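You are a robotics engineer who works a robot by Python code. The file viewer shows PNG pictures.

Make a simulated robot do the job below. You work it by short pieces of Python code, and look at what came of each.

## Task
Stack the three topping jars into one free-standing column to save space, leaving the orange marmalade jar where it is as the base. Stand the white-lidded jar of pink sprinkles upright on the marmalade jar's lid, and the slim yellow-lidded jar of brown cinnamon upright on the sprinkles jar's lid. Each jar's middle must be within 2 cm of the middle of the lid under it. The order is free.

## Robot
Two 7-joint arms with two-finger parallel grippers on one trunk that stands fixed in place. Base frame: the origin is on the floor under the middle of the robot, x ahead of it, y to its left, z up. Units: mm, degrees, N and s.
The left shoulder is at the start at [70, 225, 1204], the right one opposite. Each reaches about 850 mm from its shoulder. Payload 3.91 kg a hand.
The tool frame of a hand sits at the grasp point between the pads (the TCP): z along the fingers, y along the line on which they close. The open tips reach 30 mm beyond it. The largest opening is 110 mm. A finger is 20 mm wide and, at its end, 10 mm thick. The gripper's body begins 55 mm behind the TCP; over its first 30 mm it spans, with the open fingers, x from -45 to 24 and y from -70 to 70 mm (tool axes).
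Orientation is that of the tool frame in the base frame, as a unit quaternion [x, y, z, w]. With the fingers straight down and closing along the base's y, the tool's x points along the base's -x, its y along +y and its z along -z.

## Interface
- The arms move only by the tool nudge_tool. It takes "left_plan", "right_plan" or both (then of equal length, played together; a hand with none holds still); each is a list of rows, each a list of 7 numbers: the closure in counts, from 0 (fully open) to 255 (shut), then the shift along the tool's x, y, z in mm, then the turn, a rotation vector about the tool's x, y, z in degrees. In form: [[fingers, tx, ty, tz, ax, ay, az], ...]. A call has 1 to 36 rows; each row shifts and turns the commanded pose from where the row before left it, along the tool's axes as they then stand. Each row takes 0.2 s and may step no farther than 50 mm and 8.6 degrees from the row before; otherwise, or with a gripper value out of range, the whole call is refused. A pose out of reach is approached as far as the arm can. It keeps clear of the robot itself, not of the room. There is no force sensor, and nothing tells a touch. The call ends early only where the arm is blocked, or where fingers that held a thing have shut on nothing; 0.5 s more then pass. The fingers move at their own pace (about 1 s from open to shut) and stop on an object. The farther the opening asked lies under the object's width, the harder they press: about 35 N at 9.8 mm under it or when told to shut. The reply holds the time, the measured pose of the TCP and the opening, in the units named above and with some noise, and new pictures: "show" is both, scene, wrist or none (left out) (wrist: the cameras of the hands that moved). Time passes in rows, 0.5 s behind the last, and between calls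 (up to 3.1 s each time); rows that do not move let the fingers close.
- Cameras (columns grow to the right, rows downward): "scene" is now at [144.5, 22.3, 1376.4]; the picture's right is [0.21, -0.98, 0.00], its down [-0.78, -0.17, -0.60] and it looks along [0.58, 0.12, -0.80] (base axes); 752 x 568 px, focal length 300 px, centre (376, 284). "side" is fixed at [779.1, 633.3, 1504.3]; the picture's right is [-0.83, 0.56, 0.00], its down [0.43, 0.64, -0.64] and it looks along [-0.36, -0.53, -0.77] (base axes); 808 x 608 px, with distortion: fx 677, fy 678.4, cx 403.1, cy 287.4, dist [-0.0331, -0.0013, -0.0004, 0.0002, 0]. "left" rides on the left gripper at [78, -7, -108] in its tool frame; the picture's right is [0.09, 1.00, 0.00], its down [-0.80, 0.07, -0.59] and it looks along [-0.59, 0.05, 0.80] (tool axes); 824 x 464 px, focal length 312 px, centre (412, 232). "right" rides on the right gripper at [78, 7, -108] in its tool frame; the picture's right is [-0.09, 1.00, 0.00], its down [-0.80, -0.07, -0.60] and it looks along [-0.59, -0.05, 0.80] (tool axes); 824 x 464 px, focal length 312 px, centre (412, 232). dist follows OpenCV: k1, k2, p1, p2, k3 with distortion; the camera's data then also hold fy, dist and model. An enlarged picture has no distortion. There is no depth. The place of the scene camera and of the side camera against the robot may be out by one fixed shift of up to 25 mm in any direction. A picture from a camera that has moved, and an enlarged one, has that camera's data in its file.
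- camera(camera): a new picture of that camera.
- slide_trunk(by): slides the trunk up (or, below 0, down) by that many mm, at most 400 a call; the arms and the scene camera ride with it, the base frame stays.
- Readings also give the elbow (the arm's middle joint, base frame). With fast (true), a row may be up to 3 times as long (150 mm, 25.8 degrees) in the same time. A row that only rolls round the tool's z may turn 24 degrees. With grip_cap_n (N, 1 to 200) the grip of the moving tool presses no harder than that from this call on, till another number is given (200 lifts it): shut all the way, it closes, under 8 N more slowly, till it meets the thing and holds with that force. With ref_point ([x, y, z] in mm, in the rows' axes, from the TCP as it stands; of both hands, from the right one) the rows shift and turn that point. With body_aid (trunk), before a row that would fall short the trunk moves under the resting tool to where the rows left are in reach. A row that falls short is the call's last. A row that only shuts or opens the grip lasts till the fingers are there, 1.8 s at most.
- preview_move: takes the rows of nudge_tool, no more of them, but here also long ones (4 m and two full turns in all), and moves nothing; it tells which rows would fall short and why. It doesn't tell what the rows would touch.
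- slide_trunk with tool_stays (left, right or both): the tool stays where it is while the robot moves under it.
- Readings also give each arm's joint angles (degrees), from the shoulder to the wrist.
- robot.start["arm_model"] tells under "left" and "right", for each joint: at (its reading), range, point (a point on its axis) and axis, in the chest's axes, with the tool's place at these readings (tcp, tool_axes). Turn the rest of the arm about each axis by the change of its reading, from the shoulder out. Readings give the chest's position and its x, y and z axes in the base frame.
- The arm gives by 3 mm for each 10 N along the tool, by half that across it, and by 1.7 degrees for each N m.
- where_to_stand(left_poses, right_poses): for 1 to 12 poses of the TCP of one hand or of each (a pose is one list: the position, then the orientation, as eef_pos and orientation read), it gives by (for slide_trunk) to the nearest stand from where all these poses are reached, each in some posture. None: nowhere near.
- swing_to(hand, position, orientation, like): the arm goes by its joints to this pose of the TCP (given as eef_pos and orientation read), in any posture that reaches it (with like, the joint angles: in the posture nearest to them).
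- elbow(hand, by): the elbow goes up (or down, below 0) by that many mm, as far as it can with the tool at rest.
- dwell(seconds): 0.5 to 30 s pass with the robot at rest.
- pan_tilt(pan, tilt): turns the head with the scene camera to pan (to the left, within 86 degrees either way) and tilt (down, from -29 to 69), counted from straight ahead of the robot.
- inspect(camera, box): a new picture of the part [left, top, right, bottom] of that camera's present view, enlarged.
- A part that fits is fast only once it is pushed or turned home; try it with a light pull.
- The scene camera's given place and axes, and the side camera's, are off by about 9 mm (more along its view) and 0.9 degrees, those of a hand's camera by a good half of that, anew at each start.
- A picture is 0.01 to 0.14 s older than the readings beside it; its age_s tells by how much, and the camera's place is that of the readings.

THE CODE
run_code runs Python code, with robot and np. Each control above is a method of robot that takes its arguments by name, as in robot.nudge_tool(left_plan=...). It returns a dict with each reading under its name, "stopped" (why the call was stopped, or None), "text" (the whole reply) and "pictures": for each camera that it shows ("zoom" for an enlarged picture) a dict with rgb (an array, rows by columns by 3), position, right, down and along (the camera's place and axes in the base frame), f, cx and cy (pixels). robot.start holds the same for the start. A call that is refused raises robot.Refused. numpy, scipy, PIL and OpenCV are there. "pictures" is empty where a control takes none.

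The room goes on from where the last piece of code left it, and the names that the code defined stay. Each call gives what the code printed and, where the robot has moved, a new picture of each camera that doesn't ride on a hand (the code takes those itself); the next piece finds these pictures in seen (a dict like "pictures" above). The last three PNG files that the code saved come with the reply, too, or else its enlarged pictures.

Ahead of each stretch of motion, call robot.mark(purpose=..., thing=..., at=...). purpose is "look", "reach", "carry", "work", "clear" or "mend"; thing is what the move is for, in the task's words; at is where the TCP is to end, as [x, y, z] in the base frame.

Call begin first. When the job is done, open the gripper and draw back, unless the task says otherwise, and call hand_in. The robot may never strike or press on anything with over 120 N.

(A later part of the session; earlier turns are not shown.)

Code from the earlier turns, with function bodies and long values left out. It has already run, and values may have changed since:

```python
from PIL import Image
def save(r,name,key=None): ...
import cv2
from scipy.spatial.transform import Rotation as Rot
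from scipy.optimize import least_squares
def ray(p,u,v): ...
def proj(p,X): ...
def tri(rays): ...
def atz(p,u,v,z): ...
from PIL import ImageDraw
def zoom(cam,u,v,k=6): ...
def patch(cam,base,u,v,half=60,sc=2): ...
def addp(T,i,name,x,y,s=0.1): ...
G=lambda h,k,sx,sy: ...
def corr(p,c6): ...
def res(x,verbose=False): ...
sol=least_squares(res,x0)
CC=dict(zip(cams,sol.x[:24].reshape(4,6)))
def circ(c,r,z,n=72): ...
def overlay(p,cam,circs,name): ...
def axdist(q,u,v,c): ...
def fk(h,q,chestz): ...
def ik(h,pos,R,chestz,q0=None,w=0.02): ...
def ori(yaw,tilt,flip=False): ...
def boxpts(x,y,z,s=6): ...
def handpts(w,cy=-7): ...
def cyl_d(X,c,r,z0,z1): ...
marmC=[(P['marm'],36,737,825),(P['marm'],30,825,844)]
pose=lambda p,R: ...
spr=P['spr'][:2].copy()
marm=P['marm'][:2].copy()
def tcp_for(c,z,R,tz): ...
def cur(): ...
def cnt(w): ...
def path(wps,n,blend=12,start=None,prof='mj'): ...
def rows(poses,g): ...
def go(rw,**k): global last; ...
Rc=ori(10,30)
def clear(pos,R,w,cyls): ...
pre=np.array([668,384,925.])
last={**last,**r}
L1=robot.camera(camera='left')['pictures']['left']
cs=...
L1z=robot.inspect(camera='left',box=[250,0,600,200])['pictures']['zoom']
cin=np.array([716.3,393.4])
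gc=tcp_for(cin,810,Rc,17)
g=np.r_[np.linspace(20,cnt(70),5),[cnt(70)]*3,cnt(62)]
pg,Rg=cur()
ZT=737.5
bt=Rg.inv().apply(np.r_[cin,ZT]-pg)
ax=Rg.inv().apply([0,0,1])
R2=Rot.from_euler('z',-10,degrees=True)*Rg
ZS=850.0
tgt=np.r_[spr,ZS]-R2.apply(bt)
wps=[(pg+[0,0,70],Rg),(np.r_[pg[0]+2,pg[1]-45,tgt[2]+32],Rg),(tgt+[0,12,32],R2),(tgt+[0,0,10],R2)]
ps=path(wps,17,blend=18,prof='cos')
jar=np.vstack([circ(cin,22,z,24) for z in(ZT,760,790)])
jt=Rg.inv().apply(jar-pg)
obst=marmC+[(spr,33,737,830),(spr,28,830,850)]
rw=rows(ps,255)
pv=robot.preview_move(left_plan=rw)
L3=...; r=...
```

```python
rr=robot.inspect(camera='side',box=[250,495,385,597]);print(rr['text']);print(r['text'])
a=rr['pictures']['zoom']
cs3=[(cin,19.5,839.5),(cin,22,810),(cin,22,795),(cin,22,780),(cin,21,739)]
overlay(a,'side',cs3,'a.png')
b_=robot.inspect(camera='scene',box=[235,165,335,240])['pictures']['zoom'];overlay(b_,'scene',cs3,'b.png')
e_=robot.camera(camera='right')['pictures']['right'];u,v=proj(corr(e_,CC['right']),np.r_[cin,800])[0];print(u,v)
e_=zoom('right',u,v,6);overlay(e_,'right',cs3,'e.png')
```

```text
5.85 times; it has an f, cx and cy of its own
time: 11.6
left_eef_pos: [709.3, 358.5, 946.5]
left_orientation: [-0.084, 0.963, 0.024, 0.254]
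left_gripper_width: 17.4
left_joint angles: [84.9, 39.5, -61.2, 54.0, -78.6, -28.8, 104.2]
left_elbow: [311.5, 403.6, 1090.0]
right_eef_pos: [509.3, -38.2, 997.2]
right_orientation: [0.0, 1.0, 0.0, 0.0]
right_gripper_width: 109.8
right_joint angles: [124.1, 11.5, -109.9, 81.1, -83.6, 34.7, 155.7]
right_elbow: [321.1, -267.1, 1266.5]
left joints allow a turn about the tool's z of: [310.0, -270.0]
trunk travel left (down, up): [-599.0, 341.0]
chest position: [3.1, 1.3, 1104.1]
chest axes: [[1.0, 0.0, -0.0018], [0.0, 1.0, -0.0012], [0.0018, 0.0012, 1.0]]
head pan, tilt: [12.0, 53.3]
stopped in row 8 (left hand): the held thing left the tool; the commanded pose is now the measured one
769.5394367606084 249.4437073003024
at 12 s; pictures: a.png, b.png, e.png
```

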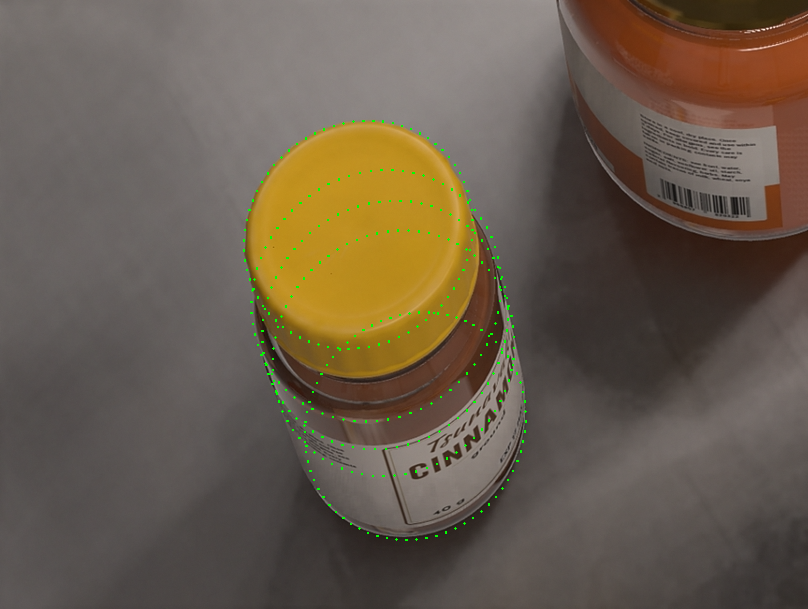

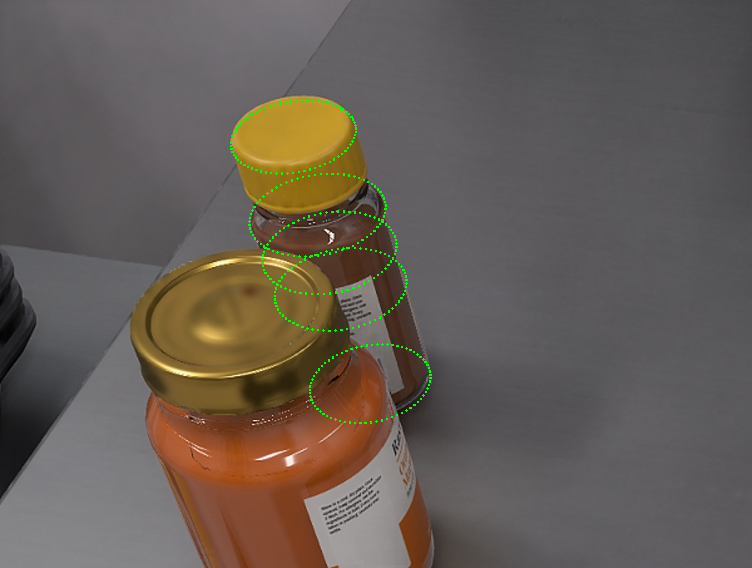

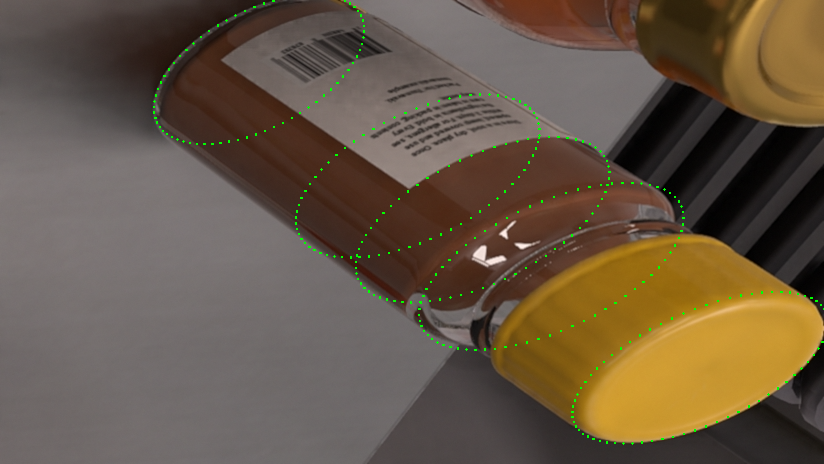

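```python
pr=np.array(last['right_eef_pos']);Rr=Rot.from_quat(last['right_orientation'])
def boxedges(x,y,z,T=lambda X:X):
    import itertools
    V=np.array(list(itertools.product(x,y,z)),float);E=[]
    for i in range(8):
        for j in range(i):
            if (V[i]!=V[j]).sum()==1:E.append(np.linspace(V[i],V[j],12))
    return T(np.vstack(E))
def ovpts(p,cam,X,name,gam=0.6):
    q=corr(p,CC[cam]);im=Image.fromarray(((p['rgb']/255.)**gam*255).astype(np.uint8));dr=ImageDraw.Draw(im)
    for u,v in proj(q,X): dr.ellipse((u-.7,v-.7,u+.7,v+.7),fill=(0,255,0))
    im.save(name)
HX=np.vstack([boxedges((-24,24),(-58,58),(-75,-55)),boxedges((55,100),(-15,29),(-140,-88))])
Hs=robot.inspect(camera='side',box=[200,0,370,128])['pictures']['zoom'];ovpts(Hs,'side',pr+Rr.apply(HX),'a.png')
Hc=robot.inspect(camera='scene',box=[420,85,570,198])['pictures']['zoom'];ovpts(Hc,'scene',pr+Rr.apply(HX),'b.png')
rr=robot.camera(camera='left');print(rr['text']);save(rr,'l.png');
```

```text
taken
l.png (464, 824, 3) {'position': array([ 592.4,  331.8, 1001.3]), 'right': array([-0.25,  0.97, -0.04]), 'down': array([0.39, 0.14, 0.91]), 'along': array([ 0.89,  0.21, -0.41]), 'f': 311.5, 'cx': 412.0, 'cy': 232.0, 'age_s': 0.02}
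at 12 s; pictures: a.png, b.png, l.png
```

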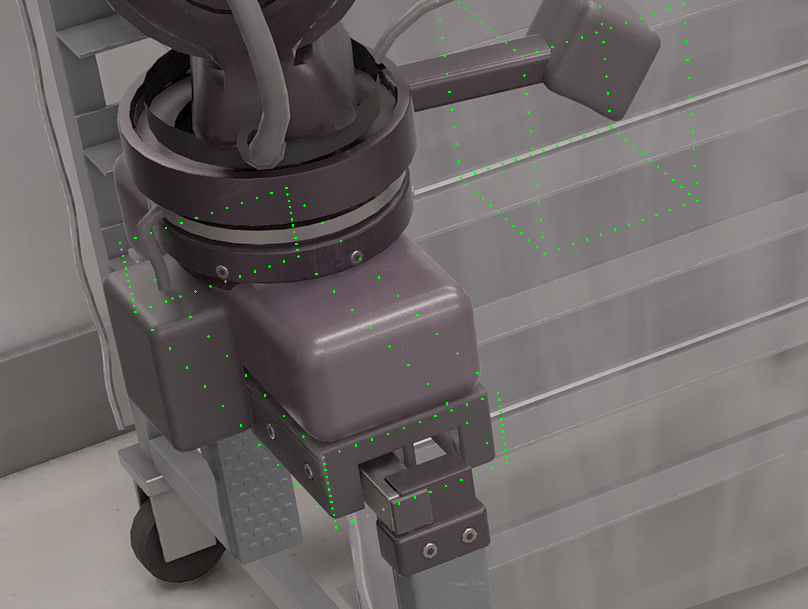

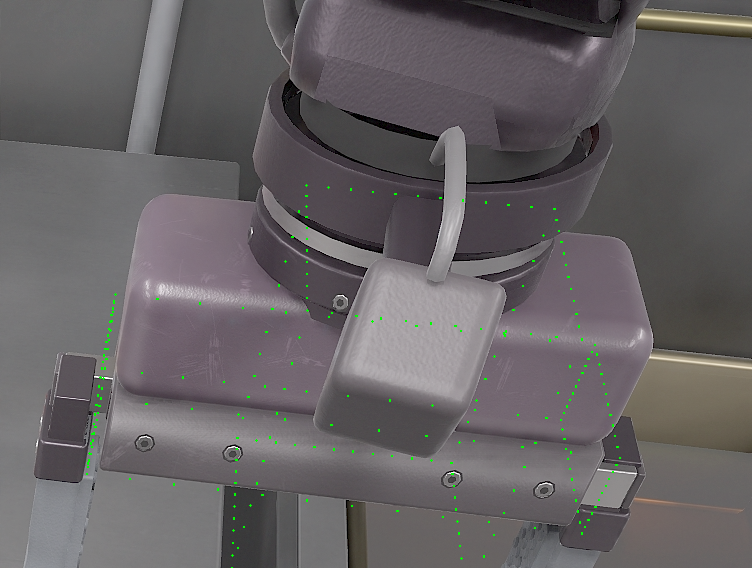

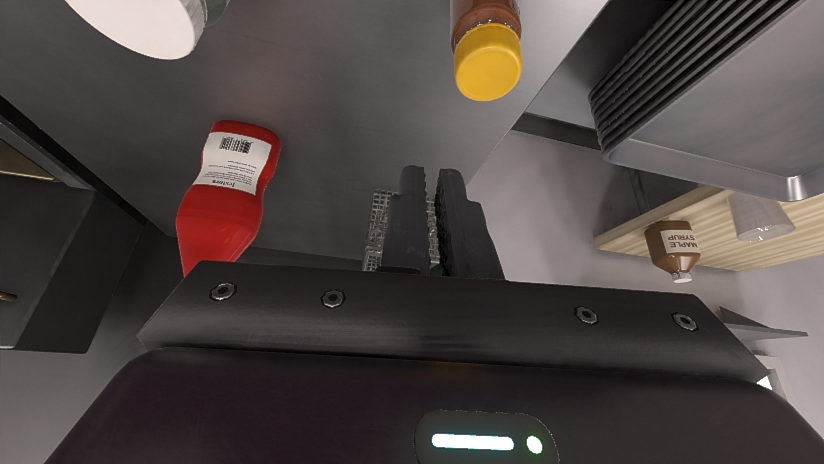

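```python
def handpts(w,cy=-7):
    L=[boxpts((-24,24),(-57,57),(-98,-55),4),boxpts((-47,-24),(-17,17),(-100,-58),4),boxpts((30,85),(cy-7,cy+7),(-130,-114),4)]
    M=np.array([[0.09,1,0],[-0.8,0.07,-0.59],[-0.59,0.05,0.8]])
    if cy>0:M=M*[1,-1,1]
    L.append(np.array([78,cy,-108])+boxpts((-13,13),(-13,13),(-26,0),4)@M)
    for s in(1,-1):
        L+=[boxpts((-10,10),(s*w/2,s*(w/2+10)),(5,30)),boxpts((-12,12),(s*w/2,s*(w/2+15)),(-70,5))]
    L+=[circ((0,0),38 if z>-140 else 46,z,40) for z in range(-230,-97,6)]
    return np.vstack(L)
ovpts(Hs,'side',pr+Rr.apply(handpts(110,7))[::3],'a.png')
q1=corr(a,CC['side']);L4=rr['pictures']['left'];print(atz(q1,359,229,841),atz(corr(L3,CC['left']),516,130,841))
cin=np.array([716.8,393.2])
for yaw in(10,20,25):
  for tilt in(28,30,32):
    R=ori(yaw,tilt);out=[]
    for z in(800,796,792):
        g_=tcp_for(cin,z,R,11);ps=path([(g_+[-6,-2,60],R),(g_,R)],10)
        out.append((z,round(g_[2]),round(min(clear(p,R_,70,marmC) for p,R_ in ps),1)))
    print(yaw,tilt,out,robot.preview_move(left_plan=rows(ps,80))['text'][:110],ik('left',g_,R,1104,[71.5,43.1,-62.5,54.1,-62.2,-25.8,96])[0].round(0))
```

```text
[716.12 393.46 841.  ] [716.61 395.21 841.  ]
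10 28 [(800, 810, np.float64(11.9)), (796, 806, np.float64(10.1)), (792, 802, np.float64(8.1))] every row is in reach [ 71.  40. -64.  48. -61. -24.  93.]
10 30 [(800, 810, np.float64(9.4)), (796, 806, np.float64(7.4)), (792, 802, np.float64(5.7))] every row is in reach [ 70.  42. -64.  51. -58. -25.  94.]
10 32 [(800, 809, np.float64(7.0)), (796, 805, np.float64(4.8)), (792, 801, np.float64(2.8))] every row is in reach [ 68.  43. -64.  55. -56. -25.  95.]
20 28 [(800, 810, np.float64(11.4)), (796, 806, np.float64(9.6)), (792, 802, np.float64(7.6))] every row is in reach [ 71.  38. -63.  47. -62. -31. 103.]
20 30 [(800, 810, np.float64(8.9)), (796, 806, np.float64(7.0)), (792, 802, np.float64(5.3))] every row is in reach [ 70.  40. -63.  51. -60. -32. 104.]
20 32 [(800, 809, np.float64(6.5)), (796, 805, np.float64(4.3)), (792, 801, np.float64(2.5))] every row is in reach [ 69.  41. -63.  54. -57. -32. 104.]
25 28 [(800, 810, np.float64(10.3)), (796, 806, np.float64(8.3)), (792, 802, np.float64(6.4))] every row is in reach [ 71.  36. -62.  46. -62. -34. 107.]
25 30 [(800, 810, np.float64(7.8)), (796, 806, np.float64(6.1)), (792, 802, np.float64(4.0))] every row is in reach [ 70.  38. -62.  50. -60. -35. 108.]
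25 32 [(800, 809, np.float64(5.3)), (796, 805, np.float64(3.3)), (792, 801, np.float64(2.0))] every row is in reach [ 69.  40. -63.  53. -58. -36. 109.]
at 12 s; pictures: scene, side, a.png
```

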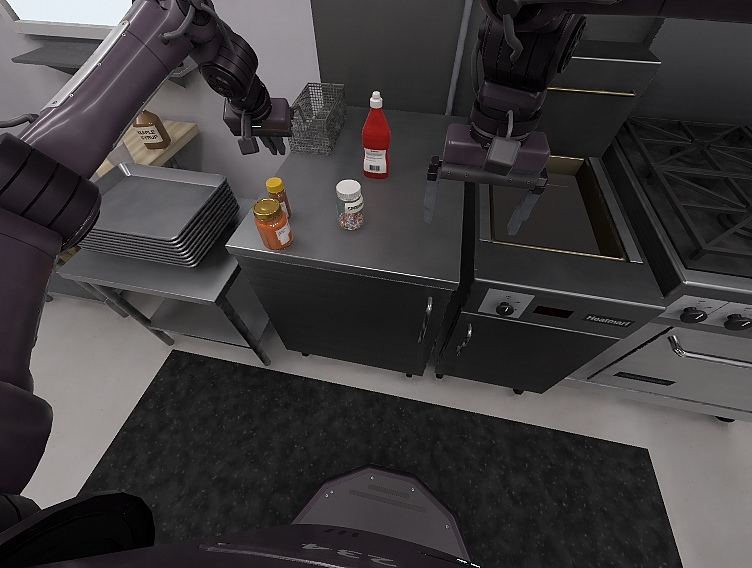

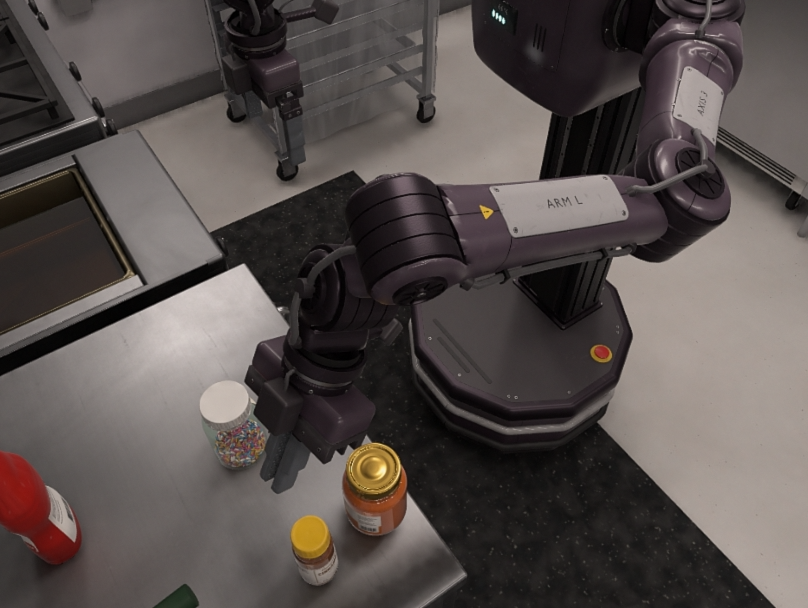

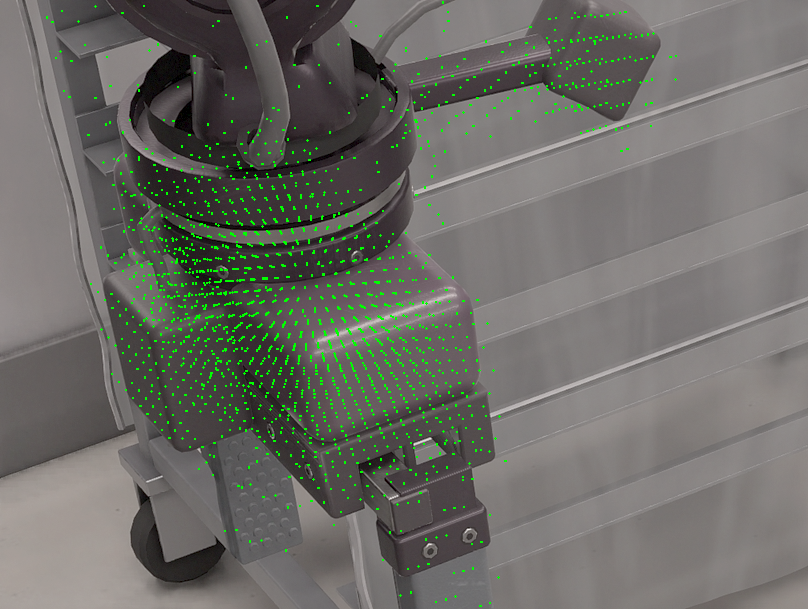

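```python
cin=np.array([716.5,394.0]);Rc=ori(10,28);gc=tcp_for(cin,797,Rc,11)
ps=path([(gc+[-5,-1,80],Rc),(gc,Rc)],14,prof='mj')
print([round(p[2]) for p,R in ps],min(clear(p,R,72,marmC) for p,R in ps))
robot.mark(purpose='mend',thing='cinnamon jar',at=[float(v) for v in gc])
g=np.r_[[cnt(72)]*12,cnt(64),cnt(56)]
r=go(rows(ps,g)+[[255,0,0,0,0,0,0]],grip_cap_n=200,show='wrist')
pg,Rg=cur()
save(r,'l2.png')
G1=save(robot.inspect(camera='side',box=[220,430,450,604]),'a.png')
G2=zoom('right',760,240,4);Image.fromarray(G2['rgb']).save('e.png')
```

```text
[947, 946, 943, 938, 928, 915, 899, 881, 861, 843, 828, 817, 810, 807, 807] 10.32748112418062
None 17.2 [710.4, 394.4, 806.1] [-0.084, 0.967, 0.019, 0.241] 41.7 [71.5, 40.3, -63.0, 48.2, -61.2, -24.5, 93.0] [2.8, 1.1, 1104.2]
l2.png (464, 824, 3) {'position': array([594.7, 366. , 865.5]), 'right': array([-0.25,  0.97, -0.04]), 'down': array([0.41, 0.15, 0.9 ]), 'along': array([ 0.88,  0.21, -0.43]), 'f': 311.5, 'cx': 412.0, 'cy': 232.0, 'age_s': 0.037}
a.png (609, 808, 3) {'position': array([ 779.1,  633.3, 1504.3]), 'right': array([-0.83,  0.56,  0.  ]), 'down': array([ 0.43,  0.64, -0.64]), 'along': array([-0.36, -0.53, -0.77]), 'f': 2333.6, 'cx': 641.5, 'cy': -491.6, 'age_s': 0.087}
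at 17 s; pictures: scene, side, l2.png, a.png, e.png
```

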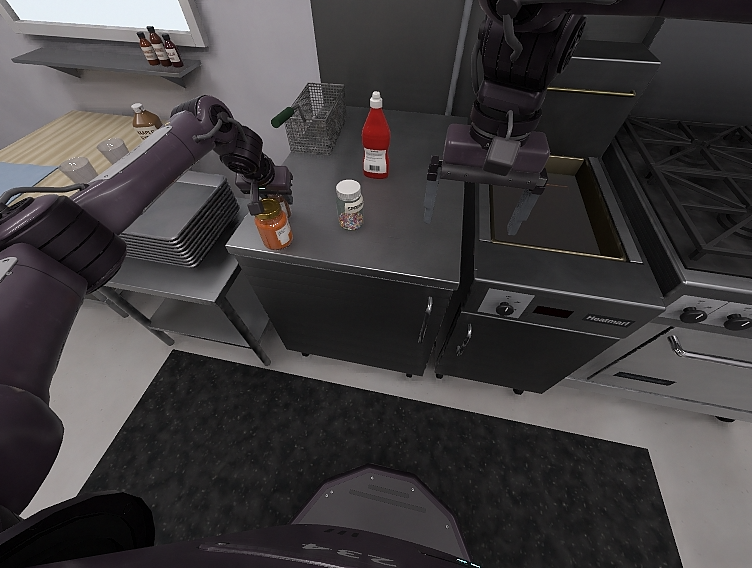

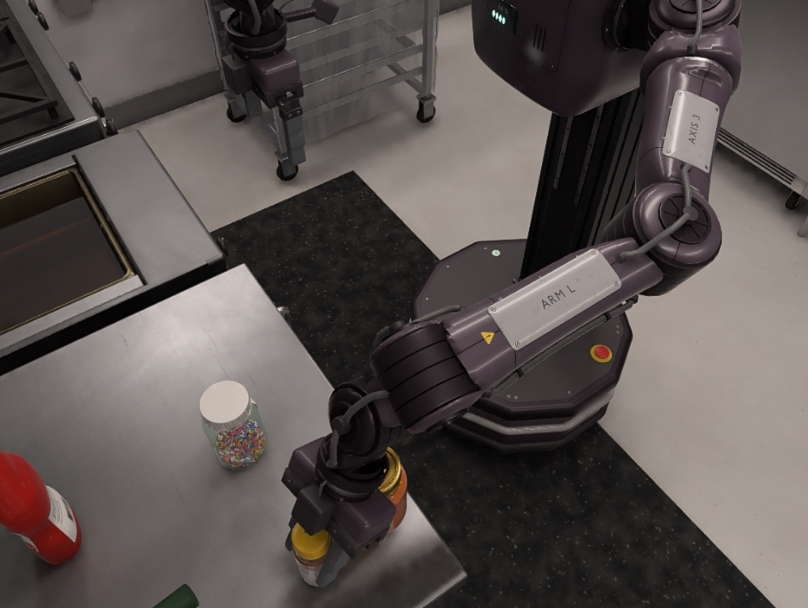

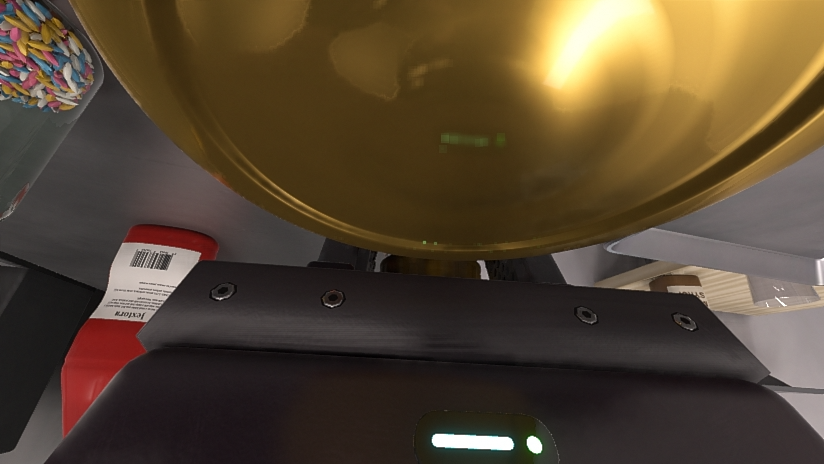

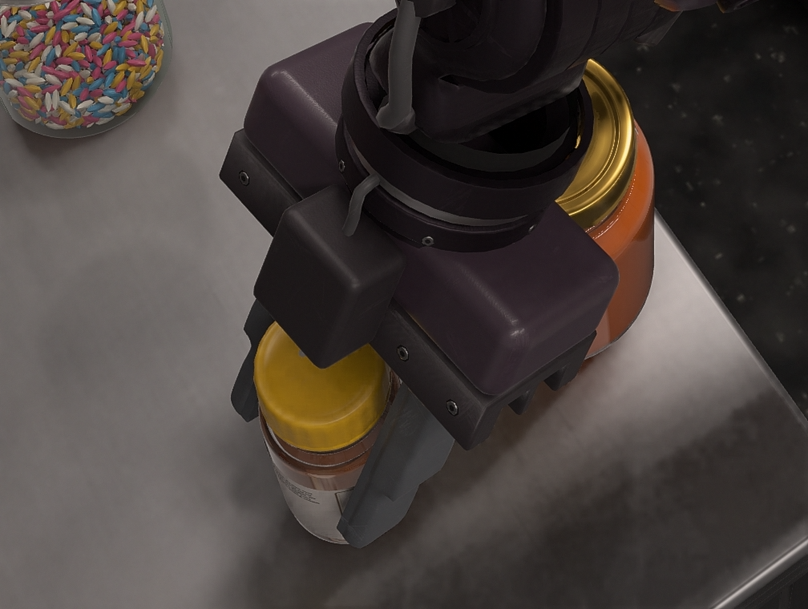

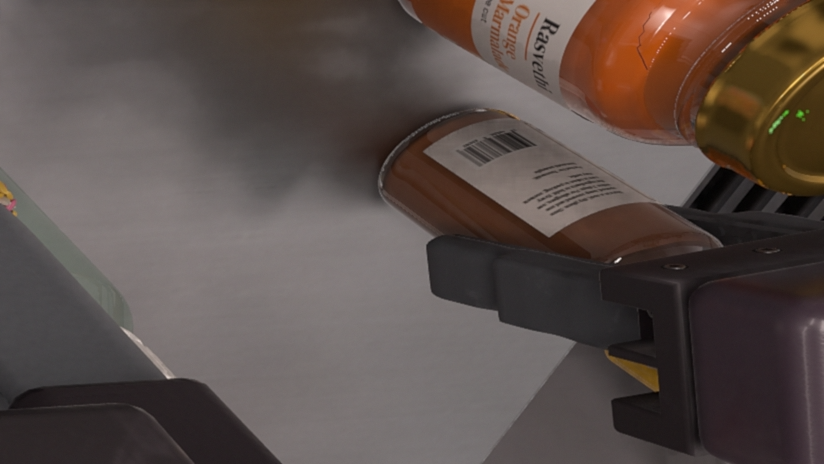

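```python
cin=np.array([716.3,395.2])
bt=Rg.inv().apply(np.r_[cin,ZT]-pg);ax=Rg.inv().apply([0,0,1]);print(bt)
R2=Rot.from_euler('z',-10,degrees=True)*Rg;tgt=np.r_[spr,ZS]-R2.apply(bt)
robot.mark(purpose='carry',thing='cinnamon jar',at=[float(v) for v in tgt])
r=go(rows(path([(pg+[0,0,15],Rg)],4,prof='cos'),255))
p,R=cur();b=p+R.apply(bt);cs2=[(b,21,b[2]+1),(b,19.5,b[2]+102)]
overlay(robot.inspect(camera='side',box=[220,430,450,604])['pictures']['zoom'],'side',cs2,'a.png')
overlay(zoom('right',760,240,4),'right',cs2,'e.png')
```

```text
[26.92  0.03 63.38]
None 18.3 [711.8, 393.8, 821.1] [-0.085, 0.967, 0.02, 0.241] 41.7 [72.7, 40.6, -62.4, 48.8, -63.3, -25.1, 93.7] [3.3, 1.5, 1104.1]
at 18 s; pictures: scene, side, a.png, e.png
```

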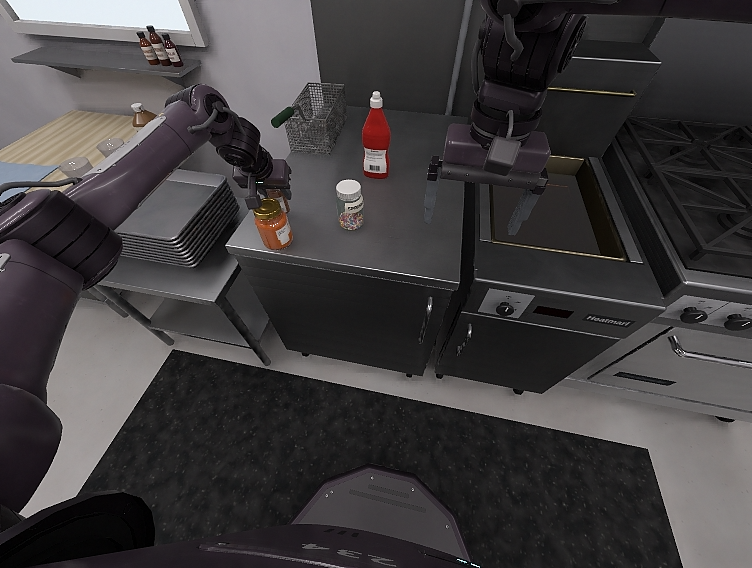

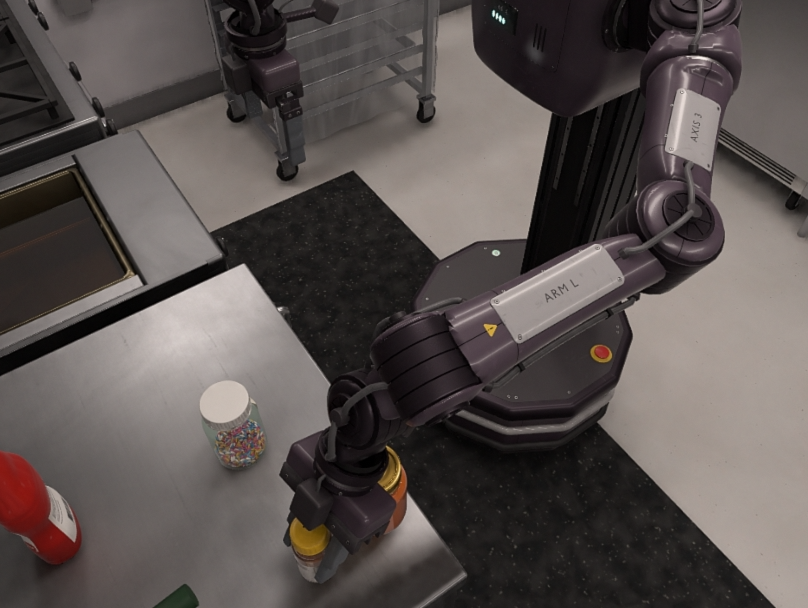

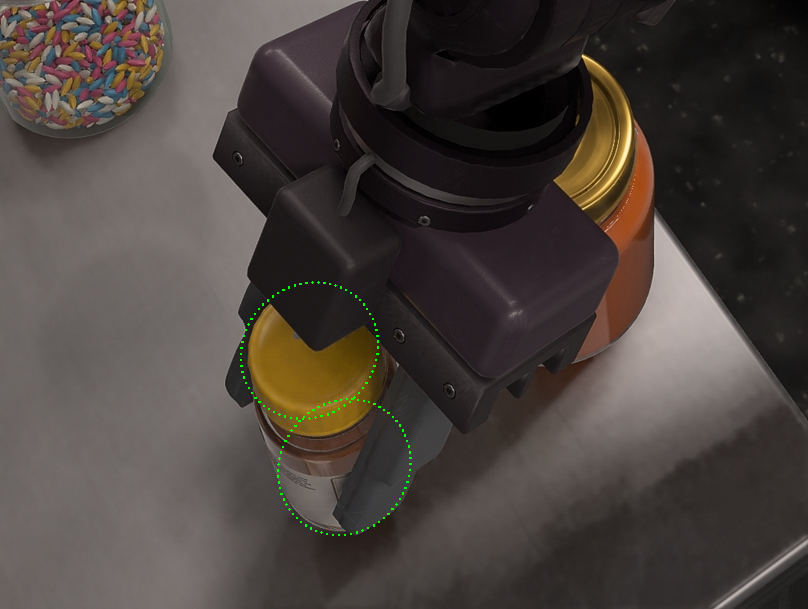

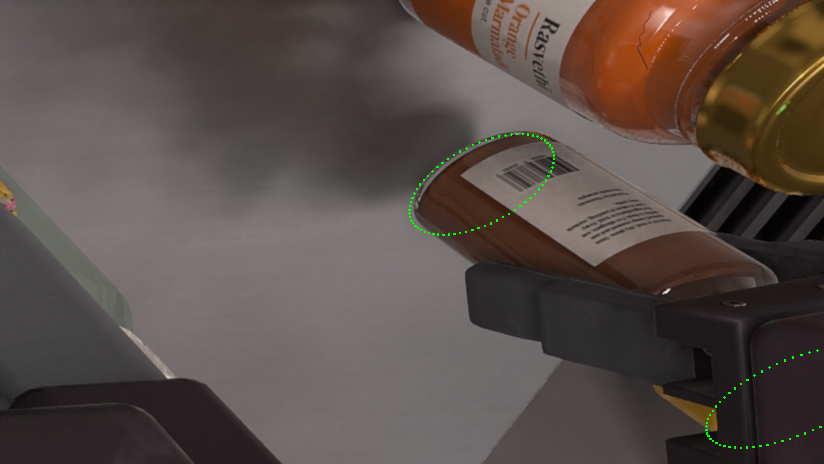

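```python
wps=[(pg+[0,0,75],Rg),(np.r_[pg[0]+2,pg[1]-45,tgt[2]+32],Rg),(tgt+[0,12,32],R2),(tgt+[0,0,9],R2)]
ps=path(wps,18,blend=18,prof='cos')
jar=np.vstack([circ(cin,22.5,z,24) for z in(ZT,760,790)]);jt=Rg.inv().apply(jar-pg)
print([round(min(cyl_d(p+R.apply(jt),*c) for c in obst)) for p,R in ps],min(clear(p,R,44,obst) for p,R in ps))
rw=rows(ps,255);pv=robot.preview_move(left_plan=rw);print(pv['text'],tgt)
if pv['text'].startswith('every row'):
    robot.mark(purpose='carry',thing='cinnamon jar',at=[float(v) for v in tgt])
    r=go(rw,show='none')
    p,R=cur();b=p+R.apply(bt);print(b,R.apply(ax))
    cs2=[(spr,28,849),(spr,28,832),(b,21,b[2]+1),(b,19.5,b[2]+102)]
    L3=robot.inspect(camera='left',box=[200,0,660,260])['pictures']['zoom'];overlay(L3,'left',cs2,'l3.png')
    S3=robot.inspect(camera='scene',box=[285,135,410,230])['pictures']['zoom'];overlay(S3,'scene',cs2,'s3.png')
    D3=robot.inspect(camera='side',box=[120,320,330,478])['pictures']['zoom'];overlay(D3,'side',cs2,'d3.png')
```

```text
[37, 37, 37, 37, 36, 35, 34, 39, 46, 57, 66, 46, 33, 32, 29, 23, 16, 11, 9] 18.849408821597866
every row is in reach [717.66 210.76 918.6 ]
None 22.3 [717.1, 211.0, 926.5] [-0.001, 0.97, -0.002, 0.244] 41.7 [83.3, 26.1, -61.5, 54.6, -79.2, -31.0, 107.6] [2.5, 1.7, 1104.2]
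[723.37 210.74 857.93] [-0.  0.  1.]
at 22 s; pictures: scene, side, l3.png, s3.png, d3.png
```

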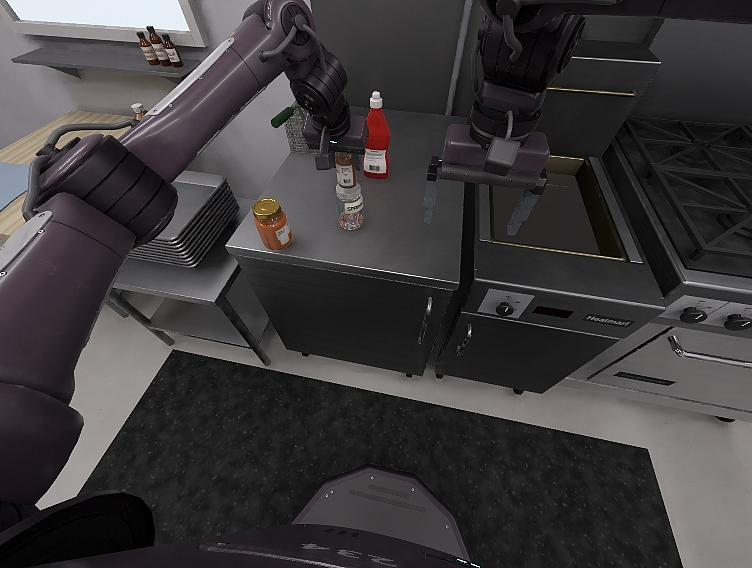

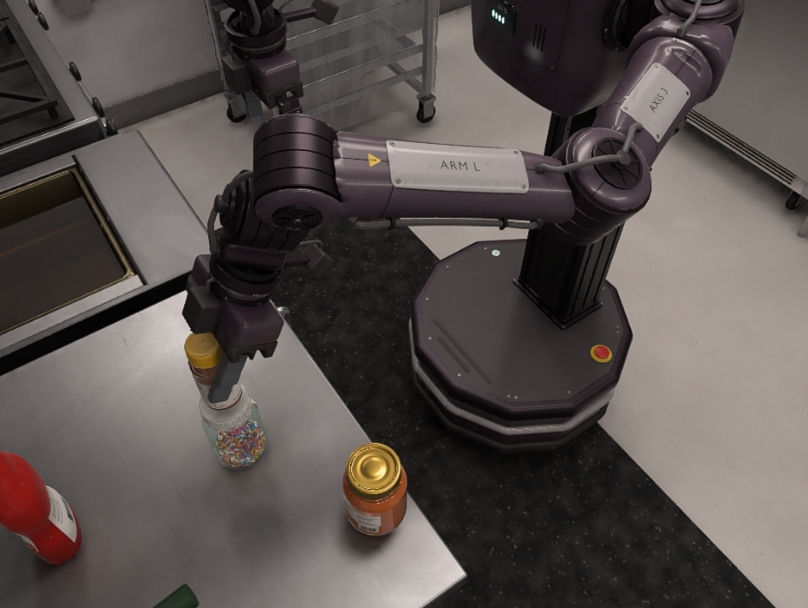

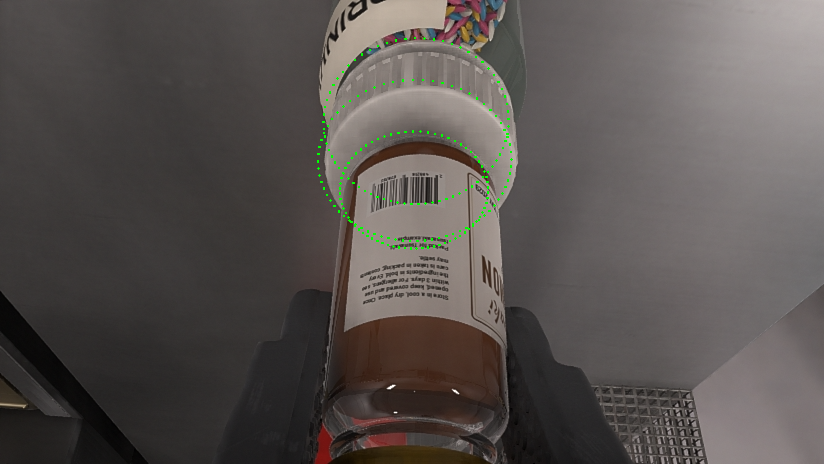

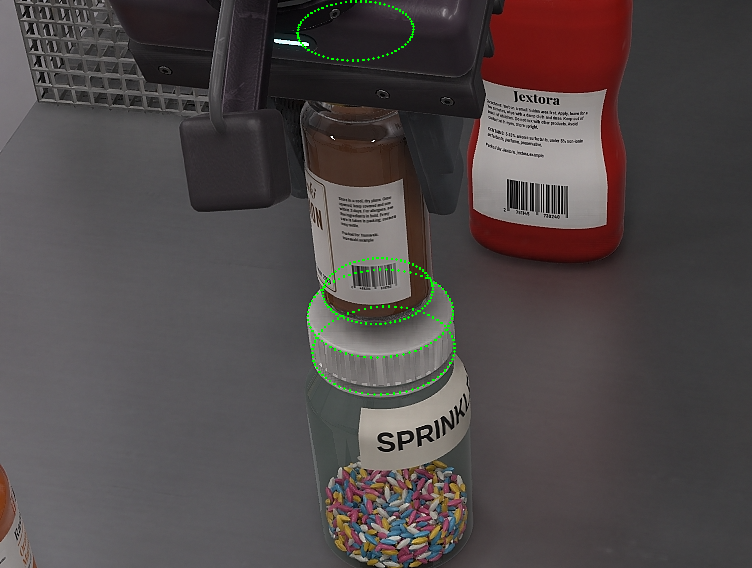

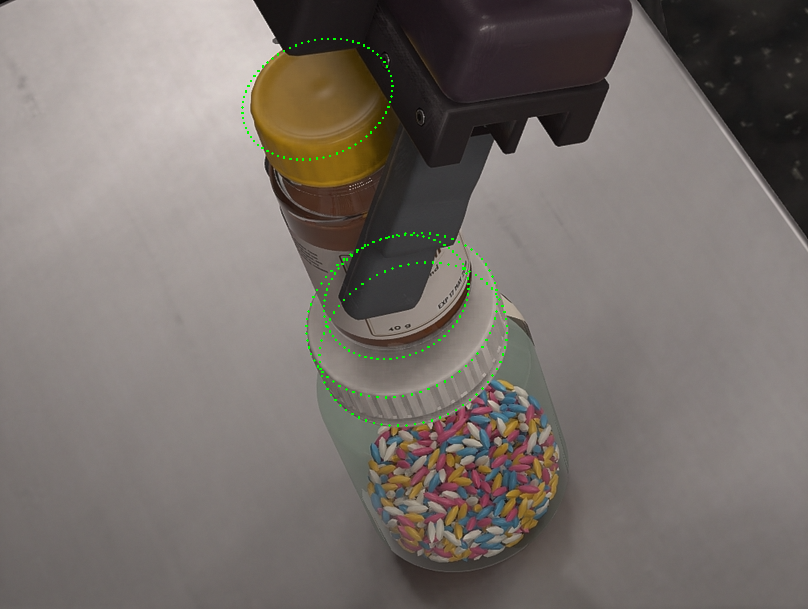

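```python
p,R=cur()
r=go(rows(path([(p+[0.5,0.3,-10.3],R)],5,prof='cos'),255))
p,R=cur();b=p+R.apply(bt);print(b,R.apply(ax))
cs2=[(spr,28,849),(spr,19.5,849.3+102)]
L4=robot.inspect(camera='left',box=[200,0,660,260])['pictures']['zoom'];Image.fromarray(L4['rgb']).save('l3.png')
S4=robot.inspect(camera='scene',box=[285,135,410,230])['pictures']['zoom'];Image.fromarray(S4['rgb']).save('s3.png')
D4=robot.inspect(camera='side',box=[120,320,330,478])['pictures']['zoom'];overlay(D4,'side',cs2,'d3.png')
def shift(a,b,box,m=40):
    l,t,r_,bo=box;A=cv2.cvtColor(a['rgb'],cv2.COLOR_RGB2GRAY);B_=cv2.cvtColor(b['rgb'],cv2.COLOR_RGB2GRAY)
    l0,t0=max(0,l-m),max(0,t-m)
    M=cv2.matchTemplate(B_[t0:bo+m,l0:r_+m],A[t:bo,l:r_],cv2.TM_CCOEFF_NORMED);M=cv2.resize(M,None,fx=5,fy=5,interpolation=cv2.INTER_CUBIC)
    _,s,_,(x,y)=cv2.minMaxLoc(M);return round((x-2)/5+l0-l,1),round((y-2)/5+t0-t,1),round(s,2)
print('scene: jar',shift(S3,S4,(335,190,405,295)),'lid',shift(S3,S4,(330,360,450,450)),'hand',shift(S3,S4,(370,80,470,115)),'per mm',proj(corr(S4,CC['scene']),[[701,210,880],[701,210,879]]))
print('hand cam: jar',shift(L3,L4,(360,170,460,300)))
```

```text
None 23.5 [717.8, 211.3, 917.5] [-0.001, 0.97, -0.002, 0.244] 41.7 [82.3, 26.4, -61.7, 55.0, -78.0, -31.2, 107.2] [2.2, 1.6, 1104.2]
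[724.07 211.04 848.93] [-0.  0.  1.]
scene: jar (2.0, 22.4, 0.83) lid (0.0, 0.0, 0.99) hand (1.4, 27.4, 0.61) per mm [[359.72 276.61]
 [359.94 279.  ]]
hand cam: jar (0.0, 0.0, 1.0)
at 24 s; pictures: scene, side, l3.png, s3.png, d3.png
```

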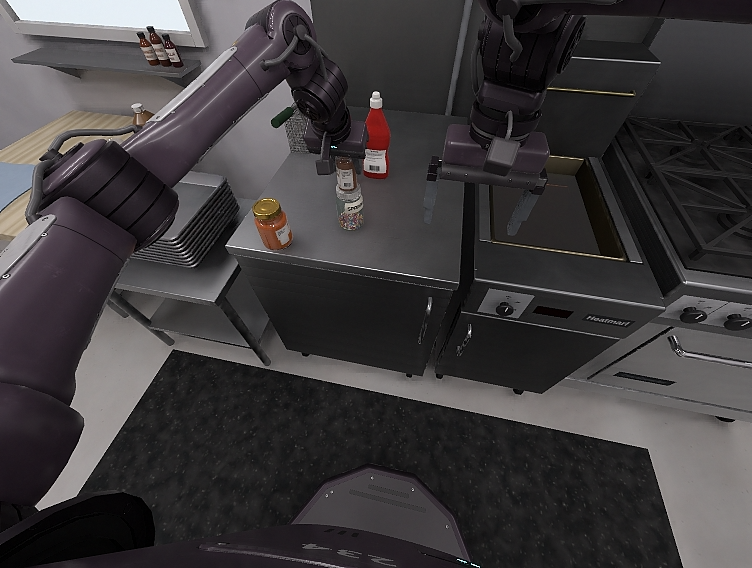

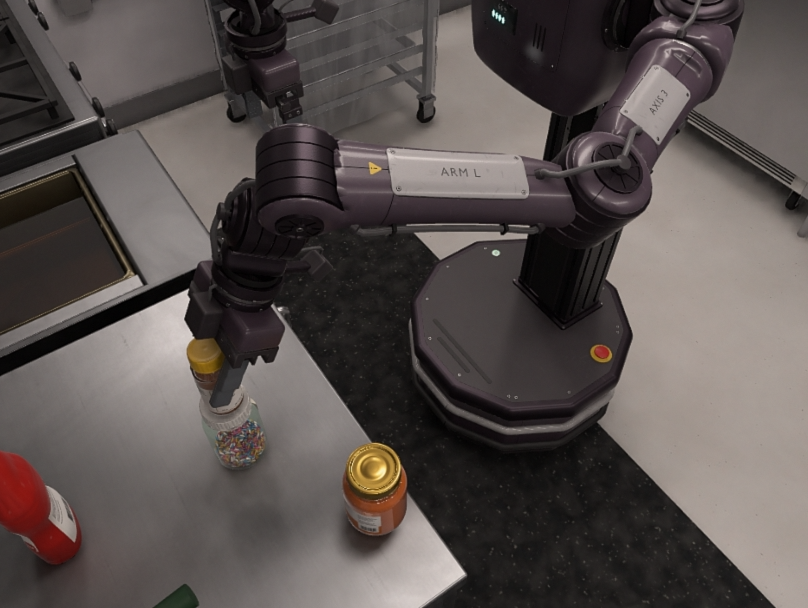

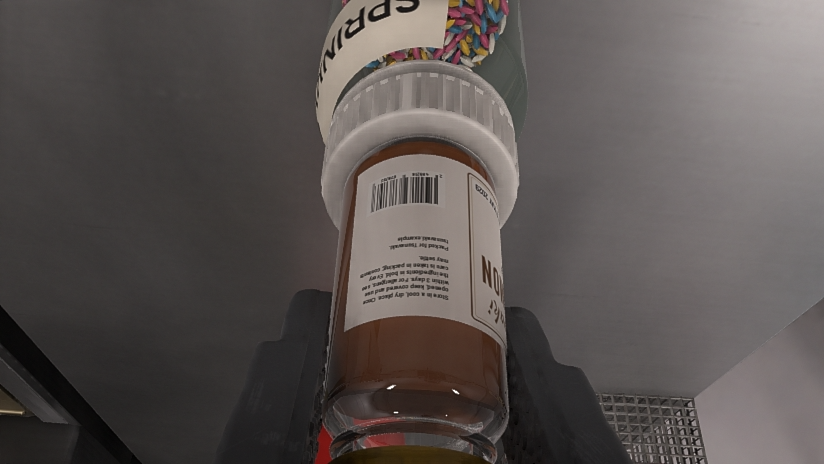

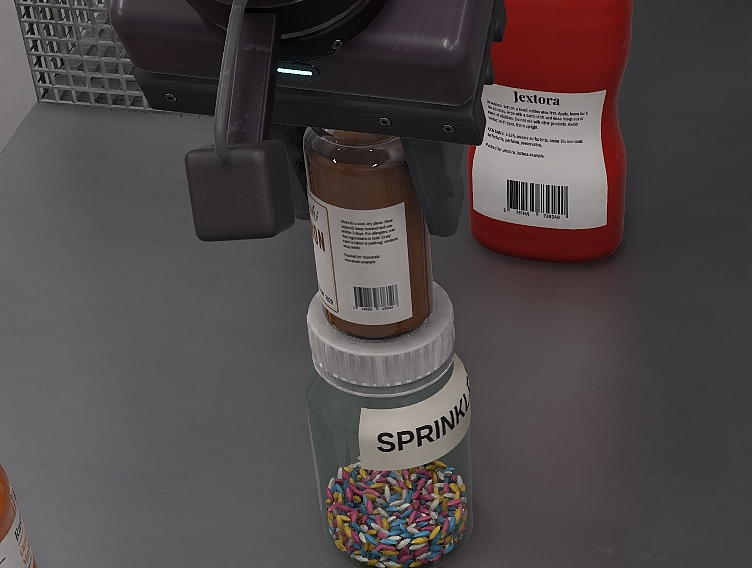

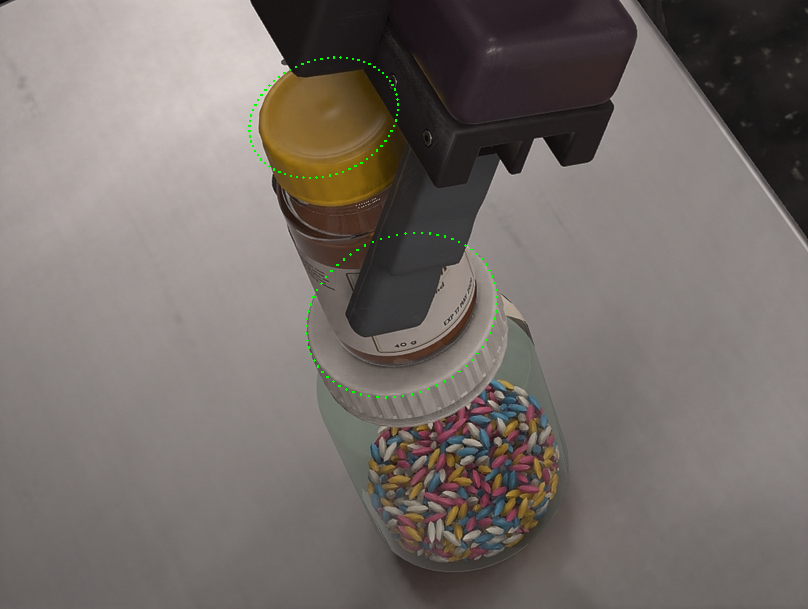

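```python
g_=sol.x[24:30]
def scr(sx,y): return np.array([sx*g_[2],y,g_[5]])
def hand_off(p,R,O):
    def f(d): return np.concatenate([proj(corr(pic,CC[c]),p+d+R.apply(t))[0]-uv for pic,c,t,uv in O])
    s=least_squares(f,np.zeros(3));return s.x,s.fun
print(hand_off(p,R,[(D4,'side',scr(-1,45.85),(428,137)),(S4,'scene',scr(1,45.85),(170,98)),(S4,'scene',scr(1,-25.17),(384,121)),(S4,'scene',scr(1,-45.85),(448,128))]))
print(hand_off(pg,Rg,[(G1,'side',scr(-1,-45.85),(244,177)),(G1,'side',scr(-1,25.17),(403,353)),(G1,'side',scr(-1,45.85),(452,408)),(G2,'right',scr(1,-45.85),(675,267)),(G2,'right',scr(1,-25.17),(774,250))]))
Image.fromarray(((zoom('scene',348,195,10)['rgb']/255.)**.7*255).astype(np.uint8)).save('s3.png')
e_=robot.camera(camera='right')['pictures']['right'];u,v=proj(corr(e_,CC['right']),np.r_[spr,850])[0];print(u,v)
Image.fromarray(((zoom('left',435,75,6)['rgb']/255.)**.7*255).astype(np.uint8)).save('l3.png')
overlay(zoom('scene',350,205,8),'scene',[(spr,32.7,z) for z in (815,800,785,745)],'b.png')
```

```text
(array([-0.47, -0.75, -0.31]), array([ 0.73,  0.47,  0.21, -0.49,  0.51, -0.05,  0.17, -0.09]))
(array([ 1.17, -0.82, -1.43]), array([ 1.81,  1.14,  1.16, -0.25,  1.32, -1.05,  2.66,  1.26, -4.04,
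        1.93]))
639.822953531729 292.6361891384883
at 24 s; pictures: s3.png, l3.png, b.png
```

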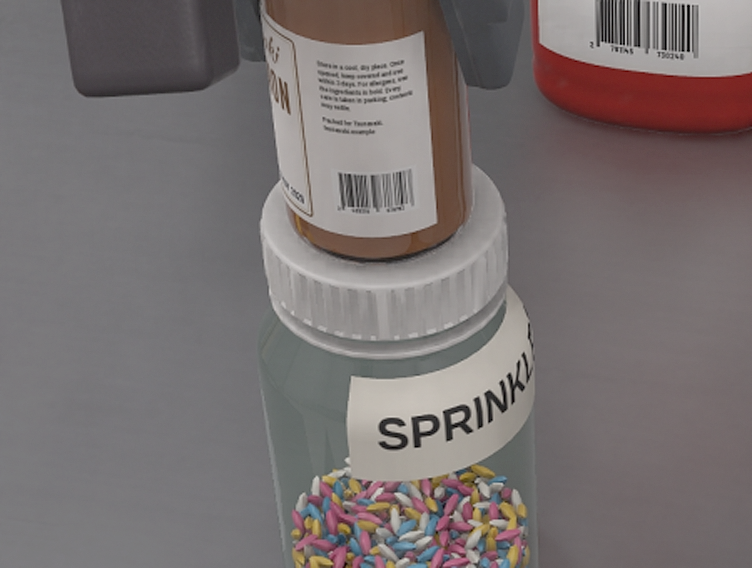

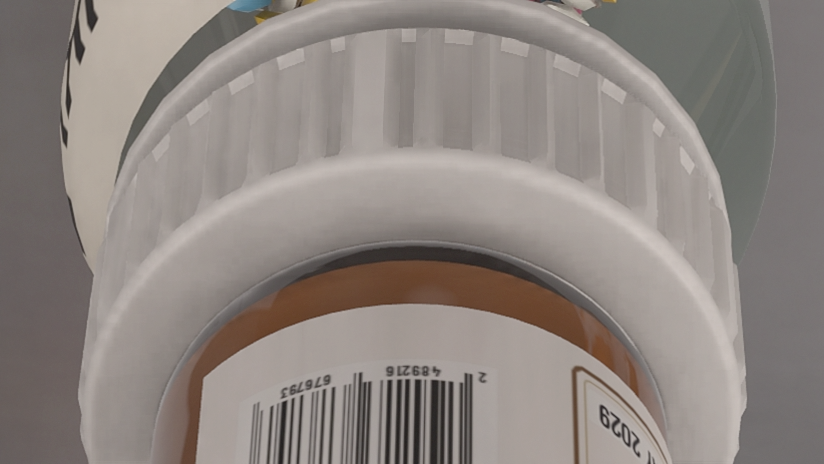

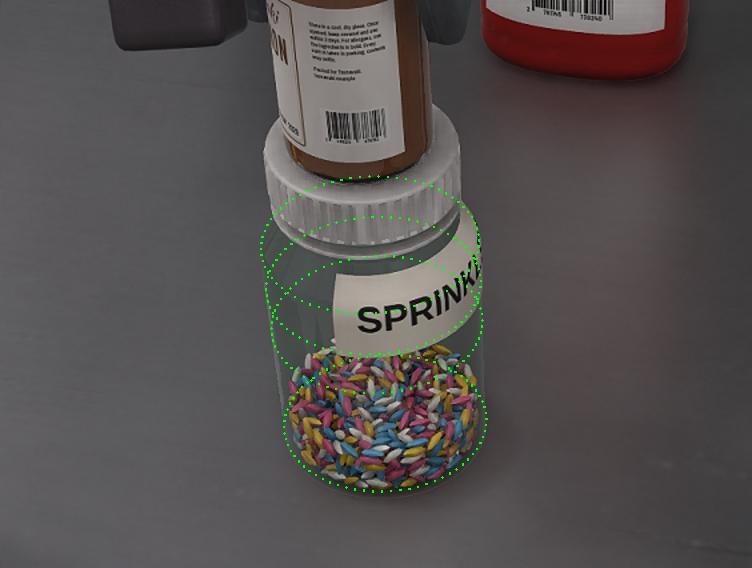

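```python
p,R=cur()
spr2=spr+[0.5,1.0]
Rs=ori(0,63);gs=tcp_for(spr2,791,Rs,7)
p1=p+[0,0,-1.3]
pairC=[(spr,33,737,820),(spr,28.5,820,850),(spr,23,849,925),(spr,20.5,925,954)]
ps=path([(np.r_[spr2[0]-30,spr2[1],912],ori(0,44)),(np.r_[spr2[0]-26,spr2[1],845],Rs),(gs,Rs)],14,blend=20,start=(p1,R),prof='cos')
print([round(clear(a_,b_,98,pairC+marmC)) for a_,b_ in ps])
rel=rows([(p,R),(p1,R)],255)+[[round(cnt(98)),0,0,0,0,0,0]]
rw=rows(ps,np.r_[[cnt(98)]*12,cnt(90),cnt(84)])
gm=gs+np.r_[marm-spr,107]
rest=rows([(gs,Rs),(gs+[0,0,128],Rs),(gm+[0,0,21],Rs),(gm,Rs),(gm+[-120,0,40],Rs)],255)
pv=robot.preview_move(left_plan=rel+rw+rest);print(pv['text'])
if pv['text'].startswith('every row'):
    robot.mark(purpose='clear',thing='cinnamon jar',at=[float(v) for v in p1])
    go(rel)
    robot.mark(purpose='reach',thing='sprinkles jar',at=[float(v) for v in gs])
    r=go(rw,show='wrist')
    cs2=[(spr,28,849),(spr,32.7,800),(spr,32.7,780),(spr,30,739),(spr,19.5,951.5)]
    L5=r['pictures']['left'];overlay(L5,'left',cs2,'l3.png')
    D5=robot.inspect(camera='side',box=[120,320,330,478])['pictures']['zoom'];overlay(D5,'side',cs2,'d3.png')
```

```text
[15, 15, 17, 19, 23, 25, 24, 20, 20, 15, 15, 15, 15, 14, 12]
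every row is in reach
None 24.8 [718.2, 209.5, 915.5] [-0.001, 0.97, -0.003, 0.243] 98.6 [82.1, 26.3, -61.7, 54.8, -77.8, -31.1, 107.0] [2.4, 1.7, 1104.2]
None 28.0 [717.4, 212.5, 792.0] [0.002, 0.853, 0.001, 0.522] 84.4 [61.0, 43.6, -83.8, 82.0, -2.9, -38.3, 87.0] [1.4, 1.0, 1103.4]
at 28 s; pictures: scene, side, l3.png, d3.png
```

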